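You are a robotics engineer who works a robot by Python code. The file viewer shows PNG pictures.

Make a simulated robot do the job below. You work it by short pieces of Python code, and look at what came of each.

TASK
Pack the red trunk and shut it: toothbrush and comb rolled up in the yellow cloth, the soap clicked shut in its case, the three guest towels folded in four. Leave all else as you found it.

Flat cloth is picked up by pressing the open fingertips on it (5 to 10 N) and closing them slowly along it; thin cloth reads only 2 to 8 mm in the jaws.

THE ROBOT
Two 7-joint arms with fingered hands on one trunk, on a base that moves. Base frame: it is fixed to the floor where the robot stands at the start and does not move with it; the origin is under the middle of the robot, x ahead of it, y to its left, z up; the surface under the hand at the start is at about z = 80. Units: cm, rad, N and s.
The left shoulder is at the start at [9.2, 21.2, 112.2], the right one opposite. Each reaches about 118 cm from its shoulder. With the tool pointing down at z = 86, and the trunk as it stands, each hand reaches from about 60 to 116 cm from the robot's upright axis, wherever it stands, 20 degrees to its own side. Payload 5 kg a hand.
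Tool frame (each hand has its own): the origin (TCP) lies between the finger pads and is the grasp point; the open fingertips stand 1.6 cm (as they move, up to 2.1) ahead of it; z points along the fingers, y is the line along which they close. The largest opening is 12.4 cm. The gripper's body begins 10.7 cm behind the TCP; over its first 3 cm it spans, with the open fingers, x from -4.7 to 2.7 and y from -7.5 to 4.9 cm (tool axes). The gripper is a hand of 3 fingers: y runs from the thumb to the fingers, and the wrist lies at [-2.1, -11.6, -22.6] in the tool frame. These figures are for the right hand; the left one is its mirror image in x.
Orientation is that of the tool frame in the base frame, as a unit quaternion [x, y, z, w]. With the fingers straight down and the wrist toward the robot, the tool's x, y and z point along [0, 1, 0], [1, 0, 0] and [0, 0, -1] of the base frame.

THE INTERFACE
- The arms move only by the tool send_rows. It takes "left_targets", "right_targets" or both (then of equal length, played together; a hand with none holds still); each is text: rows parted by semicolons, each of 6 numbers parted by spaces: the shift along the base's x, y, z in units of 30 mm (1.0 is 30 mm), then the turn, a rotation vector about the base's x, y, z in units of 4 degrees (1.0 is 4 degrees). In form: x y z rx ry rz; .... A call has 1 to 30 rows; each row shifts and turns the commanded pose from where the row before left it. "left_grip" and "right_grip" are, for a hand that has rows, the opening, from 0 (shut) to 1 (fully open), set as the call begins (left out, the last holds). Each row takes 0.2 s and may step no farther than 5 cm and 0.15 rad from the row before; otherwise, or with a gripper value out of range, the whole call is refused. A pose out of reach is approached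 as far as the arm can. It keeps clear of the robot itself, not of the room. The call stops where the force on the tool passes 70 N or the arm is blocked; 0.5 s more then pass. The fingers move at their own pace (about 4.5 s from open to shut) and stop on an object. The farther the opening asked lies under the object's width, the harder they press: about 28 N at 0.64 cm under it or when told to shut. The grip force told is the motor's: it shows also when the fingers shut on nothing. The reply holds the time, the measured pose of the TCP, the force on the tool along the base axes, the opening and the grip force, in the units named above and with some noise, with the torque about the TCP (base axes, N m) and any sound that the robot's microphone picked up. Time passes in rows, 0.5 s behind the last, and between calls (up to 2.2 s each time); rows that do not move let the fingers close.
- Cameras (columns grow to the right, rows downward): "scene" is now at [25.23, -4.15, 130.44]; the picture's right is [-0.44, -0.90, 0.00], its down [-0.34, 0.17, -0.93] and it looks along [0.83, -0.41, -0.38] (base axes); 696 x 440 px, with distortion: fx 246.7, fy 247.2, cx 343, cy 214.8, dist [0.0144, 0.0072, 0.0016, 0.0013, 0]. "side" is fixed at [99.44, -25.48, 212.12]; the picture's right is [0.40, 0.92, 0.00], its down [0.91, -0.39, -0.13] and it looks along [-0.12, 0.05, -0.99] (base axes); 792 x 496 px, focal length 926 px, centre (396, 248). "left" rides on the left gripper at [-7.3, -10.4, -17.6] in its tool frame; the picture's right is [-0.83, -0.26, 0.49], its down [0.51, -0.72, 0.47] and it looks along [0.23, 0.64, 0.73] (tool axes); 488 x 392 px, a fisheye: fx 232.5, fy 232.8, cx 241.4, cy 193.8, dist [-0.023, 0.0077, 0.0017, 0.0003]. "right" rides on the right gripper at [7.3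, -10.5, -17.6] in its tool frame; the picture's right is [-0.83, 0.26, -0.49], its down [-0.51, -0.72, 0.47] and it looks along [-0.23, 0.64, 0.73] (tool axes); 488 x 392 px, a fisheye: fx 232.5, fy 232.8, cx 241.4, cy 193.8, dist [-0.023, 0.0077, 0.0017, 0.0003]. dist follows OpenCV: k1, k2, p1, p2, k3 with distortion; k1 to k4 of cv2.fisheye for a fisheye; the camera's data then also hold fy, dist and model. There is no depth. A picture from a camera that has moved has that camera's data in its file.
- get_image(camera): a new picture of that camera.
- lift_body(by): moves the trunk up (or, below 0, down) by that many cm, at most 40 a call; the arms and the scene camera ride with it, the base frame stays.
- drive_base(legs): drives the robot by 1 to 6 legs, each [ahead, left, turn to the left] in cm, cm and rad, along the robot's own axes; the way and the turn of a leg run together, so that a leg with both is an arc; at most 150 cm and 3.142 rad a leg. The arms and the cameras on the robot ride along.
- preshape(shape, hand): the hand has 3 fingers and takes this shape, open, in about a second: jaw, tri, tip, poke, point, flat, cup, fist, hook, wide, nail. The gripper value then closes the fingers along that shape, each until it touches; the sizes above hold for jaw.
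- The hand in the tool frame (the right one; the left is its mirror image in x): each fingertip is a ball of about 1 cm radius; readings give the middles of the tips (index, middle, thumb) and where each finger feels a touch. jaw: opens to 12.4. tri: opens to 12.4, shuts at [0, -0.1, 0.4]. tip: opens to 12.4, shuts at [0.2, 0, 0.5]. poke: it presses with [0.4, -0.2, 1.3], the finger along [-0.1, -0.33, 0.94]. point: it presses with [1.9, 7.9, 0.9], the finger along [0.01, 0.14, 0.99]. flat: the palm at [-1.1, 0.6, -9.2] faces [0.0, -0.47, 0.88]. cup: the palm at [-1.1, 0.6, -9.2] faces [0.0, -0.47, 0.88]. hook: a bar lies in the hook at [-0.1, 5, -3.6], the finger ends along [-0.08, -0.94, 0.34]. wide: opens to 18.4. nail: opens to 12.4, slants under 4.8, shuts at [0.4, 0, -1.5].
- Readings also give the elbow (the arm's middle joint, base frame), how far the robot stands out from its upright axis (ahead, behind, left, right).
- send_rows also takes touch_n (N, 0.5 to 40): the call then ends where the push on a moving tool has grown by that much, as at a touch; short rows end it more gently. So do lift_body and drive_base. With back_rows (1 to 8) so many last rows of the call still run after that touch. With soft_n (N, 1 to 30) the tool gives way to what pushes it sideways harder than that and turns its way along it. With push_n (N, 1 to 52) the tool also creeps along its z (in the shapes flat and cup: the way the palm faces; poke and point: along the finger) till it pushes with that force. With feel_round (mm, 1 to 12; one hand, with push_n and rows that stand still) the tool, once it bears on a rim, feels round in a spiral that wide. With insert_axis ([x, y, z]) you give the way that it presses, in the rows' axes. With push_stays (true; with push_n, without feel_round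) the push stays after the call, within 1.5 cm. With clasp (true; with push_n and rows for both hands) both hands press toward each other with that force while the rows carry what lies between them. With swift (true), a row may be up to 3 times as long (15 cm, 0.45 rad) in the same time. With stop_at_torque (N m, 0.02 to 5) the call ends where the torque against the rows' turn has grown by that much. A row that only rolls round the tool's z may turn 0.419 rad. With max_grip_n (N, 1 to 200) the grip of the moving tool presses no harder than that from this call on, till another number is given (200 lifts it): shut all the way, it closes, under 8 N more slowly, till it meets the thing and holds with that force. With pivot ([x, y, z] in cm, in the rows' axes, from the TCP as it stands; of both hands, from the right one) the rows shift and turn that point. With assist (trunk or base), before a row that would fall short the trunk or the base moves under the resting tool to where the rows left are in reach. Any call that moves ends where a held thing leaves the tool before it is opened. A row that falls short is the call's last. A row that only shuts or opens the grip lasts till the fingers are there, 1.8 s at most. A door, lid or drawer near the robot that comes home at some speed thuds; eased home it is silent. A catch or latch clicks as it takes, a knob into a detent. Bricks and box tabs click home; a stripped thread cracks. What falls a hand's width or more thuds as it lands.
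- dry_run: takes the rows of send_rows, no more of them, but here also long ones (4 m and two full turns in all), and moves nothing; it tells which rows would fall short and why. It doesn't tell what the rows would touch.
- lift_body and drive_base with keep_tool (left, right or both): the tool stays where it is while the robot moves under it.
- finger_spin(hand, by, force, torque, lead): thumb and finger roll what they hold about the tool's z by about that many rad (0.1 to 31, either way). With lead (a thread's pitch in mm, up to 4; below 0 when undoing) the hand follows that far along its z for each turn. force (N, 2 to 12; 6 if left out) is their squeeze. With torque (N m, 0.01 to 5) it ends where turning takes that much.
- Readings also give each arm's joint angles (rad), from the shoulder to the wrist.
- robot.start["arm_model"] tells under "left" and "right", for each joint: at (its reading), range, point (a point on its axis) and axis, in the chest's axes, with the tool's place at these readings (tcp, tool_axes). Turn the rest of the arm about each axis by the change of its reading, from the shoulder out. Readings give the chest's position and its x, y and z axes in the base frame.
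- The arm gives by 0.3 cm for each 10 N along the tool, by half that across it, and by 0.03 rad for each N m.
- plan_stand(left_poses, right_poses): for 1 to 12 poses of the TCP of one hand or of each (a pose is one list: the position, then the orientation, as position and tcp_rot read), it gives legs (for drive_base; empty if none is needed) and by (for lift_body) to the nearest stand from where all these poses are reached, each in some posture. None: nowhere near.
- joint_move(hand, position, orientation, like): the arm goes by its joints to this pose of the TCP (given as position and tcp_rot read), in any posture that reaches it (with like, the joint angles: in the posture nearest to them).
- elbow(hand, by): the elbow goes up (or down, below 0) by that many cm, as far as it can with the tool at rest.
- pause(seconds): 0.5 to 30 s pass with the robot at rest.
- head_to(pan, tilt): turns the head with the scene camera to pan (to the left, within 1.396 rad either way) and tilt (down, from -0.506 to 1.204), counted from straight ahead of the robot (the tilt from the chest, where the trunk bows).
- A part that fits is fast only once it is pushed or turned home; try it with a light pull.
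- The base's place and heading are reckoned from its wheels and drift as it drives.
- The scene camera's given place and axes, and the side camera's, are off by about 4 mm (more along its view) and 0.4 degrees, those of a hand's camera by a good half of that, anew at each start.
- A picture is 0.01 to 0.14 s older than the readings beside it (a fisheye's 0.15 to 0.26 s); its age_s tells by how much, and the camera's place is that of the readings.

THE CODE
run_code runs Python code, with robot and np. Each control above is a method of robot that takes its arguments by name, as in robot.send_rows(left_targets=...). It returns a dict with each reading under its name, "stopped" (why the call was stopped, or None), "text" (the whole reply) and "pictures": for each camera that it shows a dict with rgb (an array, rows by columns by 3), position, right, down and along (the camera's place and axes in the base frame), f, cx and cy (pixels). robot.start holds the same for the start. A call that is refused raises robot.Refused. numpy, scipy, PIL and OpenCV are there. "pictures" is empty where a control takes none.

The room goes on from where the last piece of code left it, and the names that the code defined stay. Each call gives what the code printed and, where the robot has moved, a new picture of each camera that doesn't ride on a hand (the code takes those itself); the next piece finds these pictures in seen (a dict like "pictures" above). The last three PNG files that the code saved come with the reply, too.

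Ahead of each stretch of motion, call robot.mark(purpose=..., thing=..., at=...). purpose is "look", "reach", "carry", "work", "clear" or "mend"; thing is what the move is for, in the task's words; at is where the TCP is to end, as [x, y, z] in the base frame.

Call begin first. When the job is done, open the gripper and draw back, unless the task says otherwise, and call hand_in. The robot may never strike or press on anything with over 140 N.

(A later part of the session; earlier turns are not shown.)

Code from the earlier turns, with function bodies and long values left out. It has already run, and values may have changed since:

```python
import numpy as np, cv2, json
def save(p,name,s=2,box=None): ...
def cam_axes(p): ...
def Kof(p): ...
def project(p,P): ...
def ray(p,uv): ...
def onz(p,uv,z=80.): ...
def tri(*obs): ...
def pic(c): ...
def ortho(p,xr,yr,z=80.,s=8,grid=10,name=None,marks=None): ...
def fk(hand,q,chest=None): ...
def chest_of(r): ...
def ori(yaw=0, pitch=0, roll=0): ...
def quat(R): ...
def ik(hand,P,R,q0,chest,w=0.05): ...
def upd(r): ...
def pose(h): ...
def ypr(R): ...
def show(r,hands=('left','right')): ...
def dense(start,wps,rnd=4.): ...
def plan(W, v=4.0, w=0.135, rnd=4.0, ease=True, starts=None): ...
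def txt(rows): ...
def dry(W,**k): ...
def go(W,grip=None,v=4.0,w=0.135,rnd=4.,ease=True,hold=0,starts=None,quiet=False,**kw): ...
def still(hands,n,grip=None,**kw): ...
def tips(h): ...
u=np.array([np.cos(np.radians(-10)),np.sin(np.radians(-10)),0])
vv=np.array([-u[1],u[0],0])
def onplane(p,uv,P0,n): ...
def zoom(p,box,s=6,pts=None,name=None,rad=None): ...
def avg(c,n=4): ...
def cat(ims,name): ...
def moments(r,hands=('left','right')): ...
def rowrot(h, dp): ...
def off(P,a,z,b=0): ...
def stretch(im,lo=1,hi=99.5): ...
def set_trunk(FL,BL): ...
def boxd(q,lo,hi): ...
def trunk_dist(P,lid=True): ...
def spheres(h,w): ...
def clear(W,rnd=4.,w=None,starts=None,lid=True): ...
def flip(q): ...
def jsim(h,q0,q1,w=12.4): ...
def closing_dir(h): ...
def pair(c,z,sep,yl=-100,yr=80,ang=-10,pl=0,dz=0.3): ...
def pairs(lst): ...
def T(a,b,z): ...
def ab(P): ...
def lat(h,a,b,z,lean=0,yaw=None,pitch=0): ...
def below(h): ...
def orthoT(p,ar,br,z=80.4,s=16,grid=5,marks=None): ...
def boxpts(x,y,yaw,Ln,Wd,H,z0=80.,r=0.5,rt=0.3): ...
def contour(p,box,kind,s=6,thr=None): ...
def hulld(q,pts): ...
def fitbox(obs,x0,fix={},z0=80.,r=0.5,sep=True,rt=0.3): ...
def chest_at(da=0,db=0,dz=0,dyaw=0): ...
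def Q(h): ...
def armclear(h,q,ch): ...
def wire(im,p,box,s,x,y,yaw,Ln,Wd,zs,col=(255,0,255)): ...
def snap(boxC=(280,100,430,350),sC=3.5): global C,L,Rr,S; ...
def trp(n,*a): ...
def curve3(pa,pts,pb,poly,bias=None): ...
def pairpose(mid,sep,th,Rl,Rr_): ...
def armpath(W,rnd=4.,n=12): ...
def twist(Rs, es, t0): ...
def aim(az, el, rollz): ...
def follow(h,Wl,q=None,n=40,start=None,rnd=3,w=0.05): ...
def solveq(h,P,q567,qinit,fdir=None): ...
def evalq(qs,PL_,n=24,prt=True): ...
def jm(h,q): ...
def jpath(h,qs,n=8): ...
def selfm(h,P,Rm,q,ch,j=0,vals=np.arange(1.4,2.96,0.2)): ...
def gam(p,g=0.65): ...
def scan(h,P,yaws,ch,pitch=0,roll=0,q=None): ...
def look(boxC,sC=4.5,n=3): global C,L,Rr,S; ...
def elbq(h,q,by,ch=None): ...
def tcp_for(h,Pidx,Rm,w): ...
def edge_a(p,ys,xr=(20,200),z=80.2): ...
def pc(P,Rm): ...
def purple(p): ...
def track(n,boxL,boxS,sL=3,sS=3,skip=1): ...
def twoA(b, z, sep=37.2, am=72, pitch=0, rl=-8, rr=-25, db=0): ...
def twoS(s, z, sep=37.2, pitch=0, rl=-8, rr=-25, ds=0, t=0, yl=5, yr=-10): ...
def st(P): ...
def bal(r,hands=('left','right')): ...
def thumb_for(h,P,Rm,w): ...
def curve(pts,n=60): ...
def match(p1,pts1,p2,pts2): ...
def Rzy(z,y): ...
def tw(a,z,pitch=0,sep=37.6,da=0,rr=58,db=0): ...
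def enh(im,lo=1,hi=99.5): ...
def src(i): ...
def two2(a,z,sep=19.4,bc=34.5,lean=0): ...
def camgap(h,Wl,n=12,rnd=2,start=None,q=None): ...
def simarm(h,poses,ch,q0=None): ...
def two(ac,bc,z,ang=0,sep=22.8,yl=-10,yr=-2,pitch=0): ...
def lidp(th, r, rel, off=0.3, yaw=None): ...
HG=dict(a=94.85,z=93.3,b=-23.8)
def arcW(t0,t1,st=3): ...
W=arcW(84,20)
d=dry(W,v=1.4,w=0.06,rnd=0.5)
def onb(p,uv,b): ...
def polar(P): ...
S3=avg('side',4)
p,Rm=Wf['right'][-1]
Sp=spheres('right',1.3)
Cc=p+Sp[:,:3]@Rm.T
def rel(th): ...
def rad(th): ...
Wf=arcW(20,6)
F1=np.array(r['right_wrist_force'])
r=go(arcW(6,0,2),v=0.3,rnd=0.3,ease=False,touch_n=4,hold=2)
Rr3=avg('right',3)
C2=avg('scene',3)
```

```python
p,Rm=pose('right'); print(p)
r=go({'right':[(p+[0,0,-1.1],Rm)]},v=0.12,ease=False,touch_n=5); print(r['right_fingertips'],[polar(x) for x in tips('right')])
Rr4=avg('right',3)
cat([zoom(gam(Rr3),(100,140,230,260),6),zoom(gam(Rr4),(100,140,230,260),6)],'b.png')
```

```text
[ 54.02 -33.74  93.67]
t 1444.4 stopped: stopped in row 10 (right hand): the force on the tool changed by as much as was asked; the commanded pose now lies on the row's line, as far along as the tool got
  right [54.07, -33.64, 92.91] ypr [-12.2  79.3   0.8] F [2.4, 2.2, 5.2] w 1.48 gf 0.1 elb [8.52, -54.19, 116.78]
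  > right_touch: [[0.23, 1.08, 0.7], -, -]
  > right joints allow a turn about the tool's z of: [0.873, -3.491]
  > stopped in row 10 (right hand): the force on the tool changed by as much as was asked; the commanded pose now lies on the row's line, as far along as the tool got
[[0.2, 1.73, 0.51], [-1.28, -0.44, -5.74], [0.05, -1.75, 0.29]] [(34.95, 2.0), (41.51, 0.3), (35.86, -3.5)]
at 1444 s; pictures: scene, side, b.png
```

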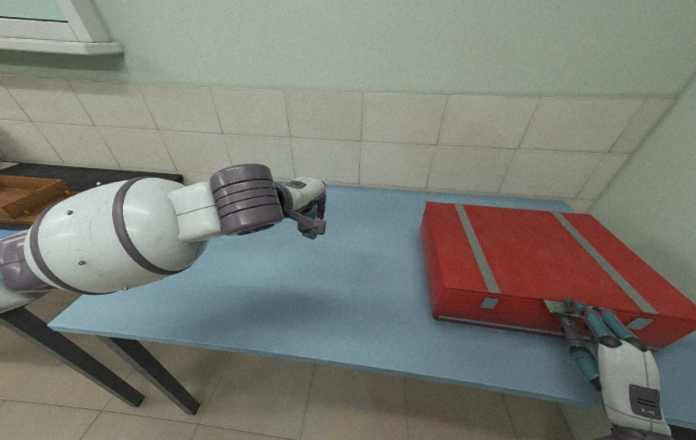

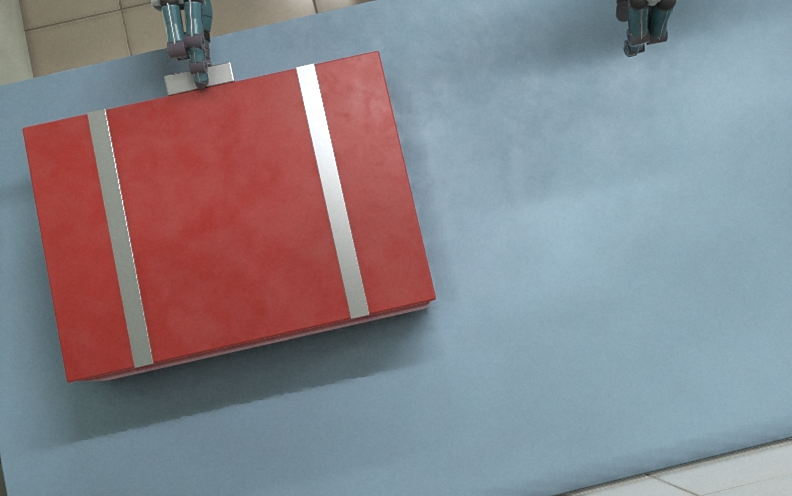

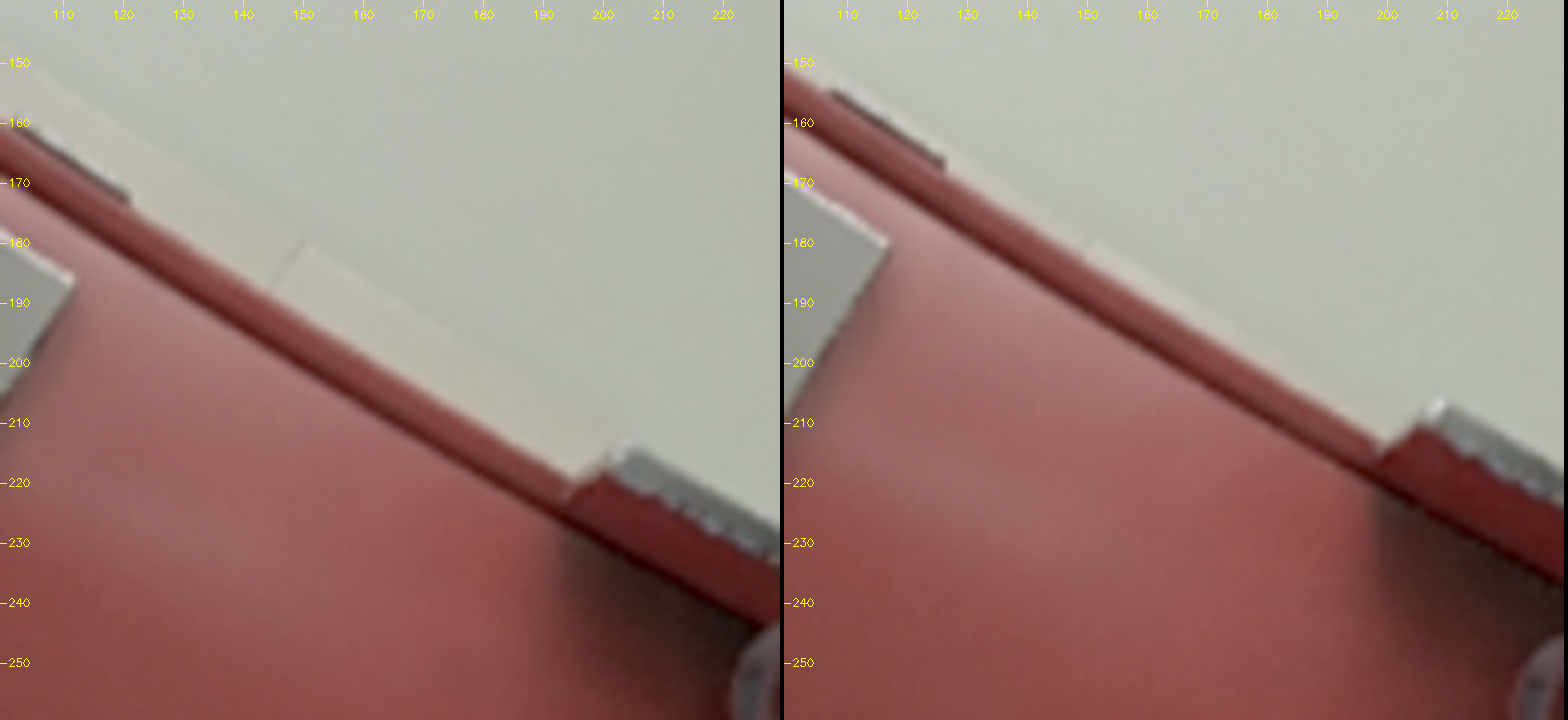

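```python
p,Rm=pose('right'); pL,RL=pose('left')
W={'right':[(p+T(-0.3,0,0.45),Rm),(p+T(-5,-0.3,0.8),Rm),(T(46,-28,96),ori(-10,66))],'left':[(pL,RL),(pL+T(-2,0.5,0.5),RL),(pL+T(-6,2,2),ori(-16,22))]}
print(follow('right',W['right'],n=5,rnd=1).round(2),follow('left',W['left'],n=3,rnd=1).round(2),camgap('right',W['right'],n=5,rnd=1)); d=dry(W,v=1.3,w=0.07,rnd=1)
if 'every row' in d['text']:
    robot.mark(purpose='clear',thing='lid of the red trunk',at=T(46,-28,96).tolist())
    r=go(W,grip={'right':10,'left':10},v=0.9,w=0.05,rnd=1,hold=2,max_grip_n=200)
    Rr5=avg('right',3); C5=avg('scene',4); S5=avg('side',4)
    cat([cv2.resize(gam(Rr5)['rgb'],None,fx=1.8,fy=1.8,interpolation=cv2.INTER_CUBIC),zoom(gam(C5),(410,180,696,370),3.2)],'b.png')
```

```text
[[  0.     1.52   1.46  -2.04   2.18  -1.42  -1.56   2.41   0.     8.51 -54.14 116.84]
 [  0.75   1.52   1.46  -2.04   2.19  -1.43  -1.56   2.41   0.     8.16 -54.17 117.06]
 [  1.5    1.5    1.5   -2.06   2.22  -1.46  -1.58   2.4    0.     6.69 -54.21 117.73]
 [  2.25   1.47   1.61  -2.08   2.3   -1.5   -1.54   2.42   0.     2.04 -54.03 120.52]
 [  3.     1.4    1.87  -2.03   2.42  -1.52  -1.32   2.52   0.    -7.38 -51.5  128.11]] [[  0.     1.58   0.93  -1.1    2.34   0.55  -1.39   1.12   0.    47.36  67.54 109.65]
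 [  1.5    1.58   0.94  -1.1    2.36   0.56  -1.39   1.12   0.    46.95  68.05 109.87]
 [  3.     1.87   1.08  -1.42   2.49   0.52  -1.34   1.35   0.81  44.98  71.95 118.26]] [10.7 10.7 10.7 10.7 10.7]
13 rows: every row is in reach
left fingertips at the last pose, as now bent (base frame): [[69.0, 19.8, 104.5], [64.6, 22.7, 109.0], [64.3, 21.4, 102.7]]
right fingertips at the last pose, as now bent (base frame): [[41.6, -35.6, 97.3], [34.9, -35.9, 97.8], [40.0, -35.6, 94.2]]
t 1448.7 stopped: None
  right [40.44, -35.68, 95.9] ypr [-9.3 66.1 -1.3] F [0.5, 3.0, 0.2] w 10.0 gf 0.1 elb [-7.61, -51.5, 127.8]
  left [66.79, 20.67, 103.96] ypr [-16.3  21.8  -0.1] F [-1.1, 0.0, -0.2] w 10.06 gf 0.1 elb [44.0, 71.11, 110.67]
  > left_mean force: [-1.01, -0.07, -0.27]
  > right_mean force: [0.61, 3.08, 0.07]
  > left joints allow a turn about the tool's z of: [4.538, 0.0]
  > right joints allow a turn about the tool's z of: [0.524, -2.443]
at 1449 s; pictures: scene, side, b.png
```

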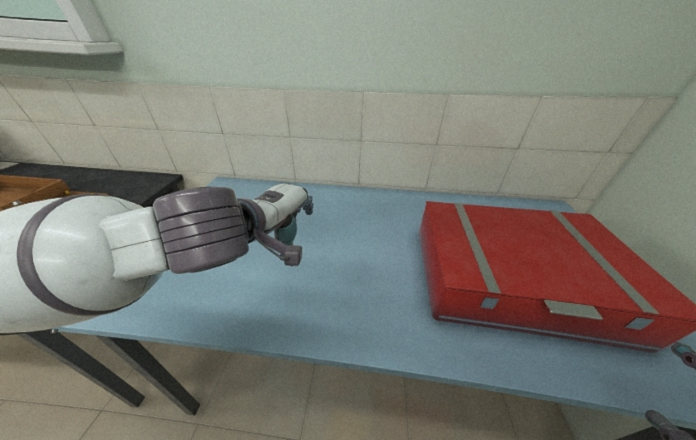

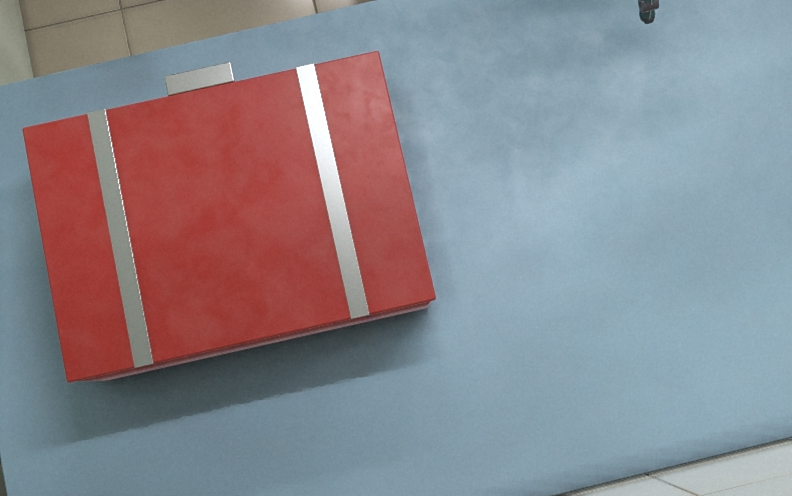

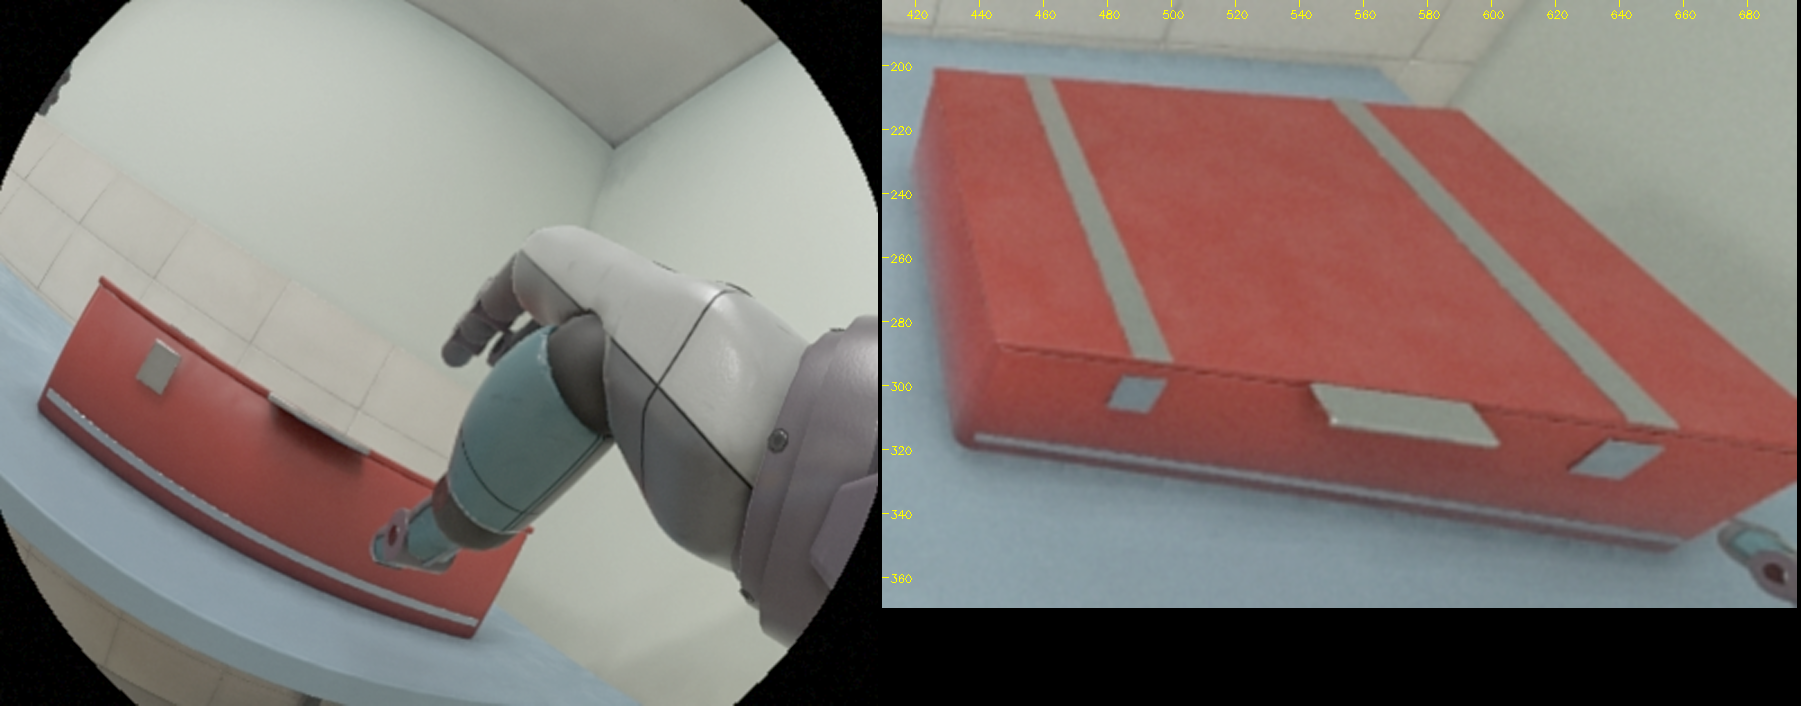

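```python
S0=robot.start['pictures']['side']; print(S0['position'],S5['position'])
cat([orthoT(S0,(52,104),(-56,8),z=92.9,s=13),orthoT(S5,(52,104),(-56,8),z=92.9,s=13)],'a.png')
L5=avg('left',3)
cat([cv2.resize(robot.start['pictures']['scene']['rgb'],None,fx=1.3,fy=1.3),cv2.resize(gam(L5)['rgb'],None,fx=1.45,fy=1.45)],'b.png')
```

```text
[ 99.44 -25.48 212.12] [ 99.44 -25.48 212.12]
at 1449 s; pictures: a.png, b.png
```

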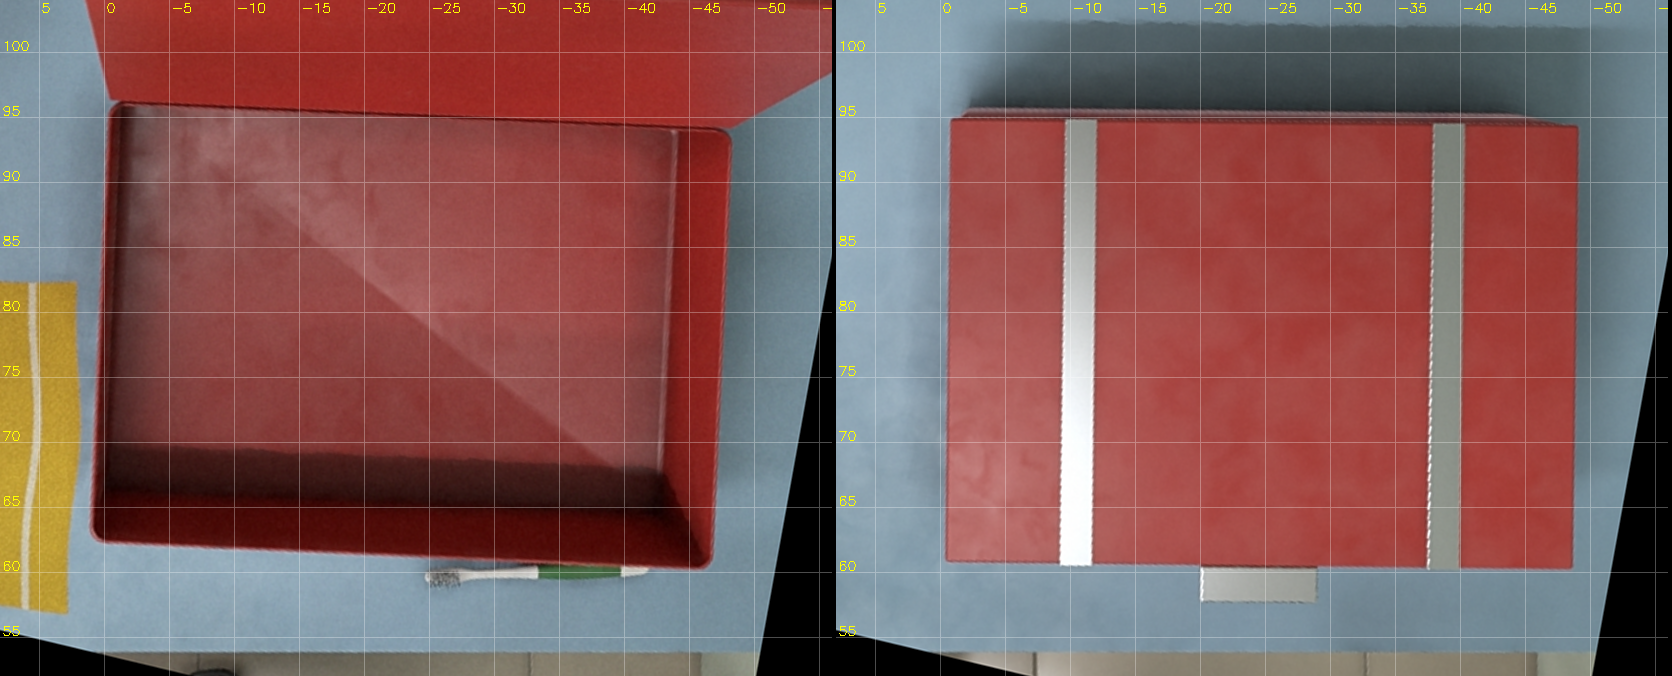

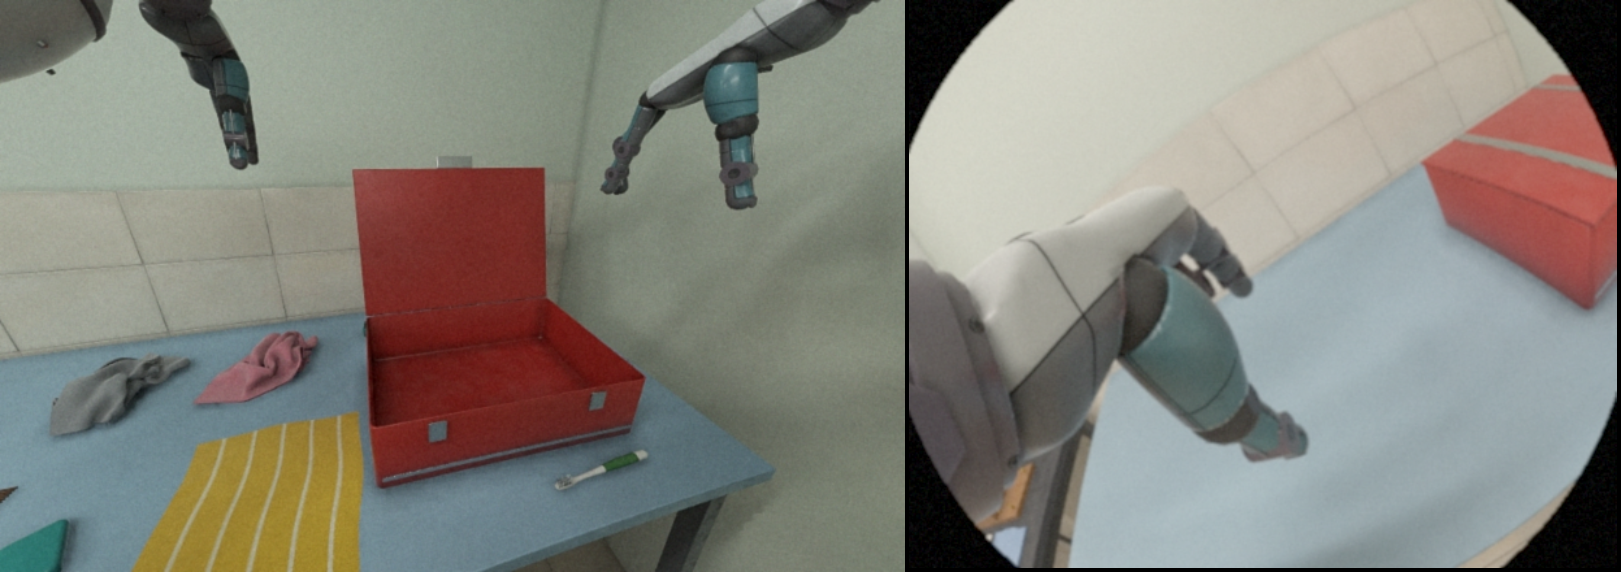

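Request:
hand_in()

```text
Handed in.
```

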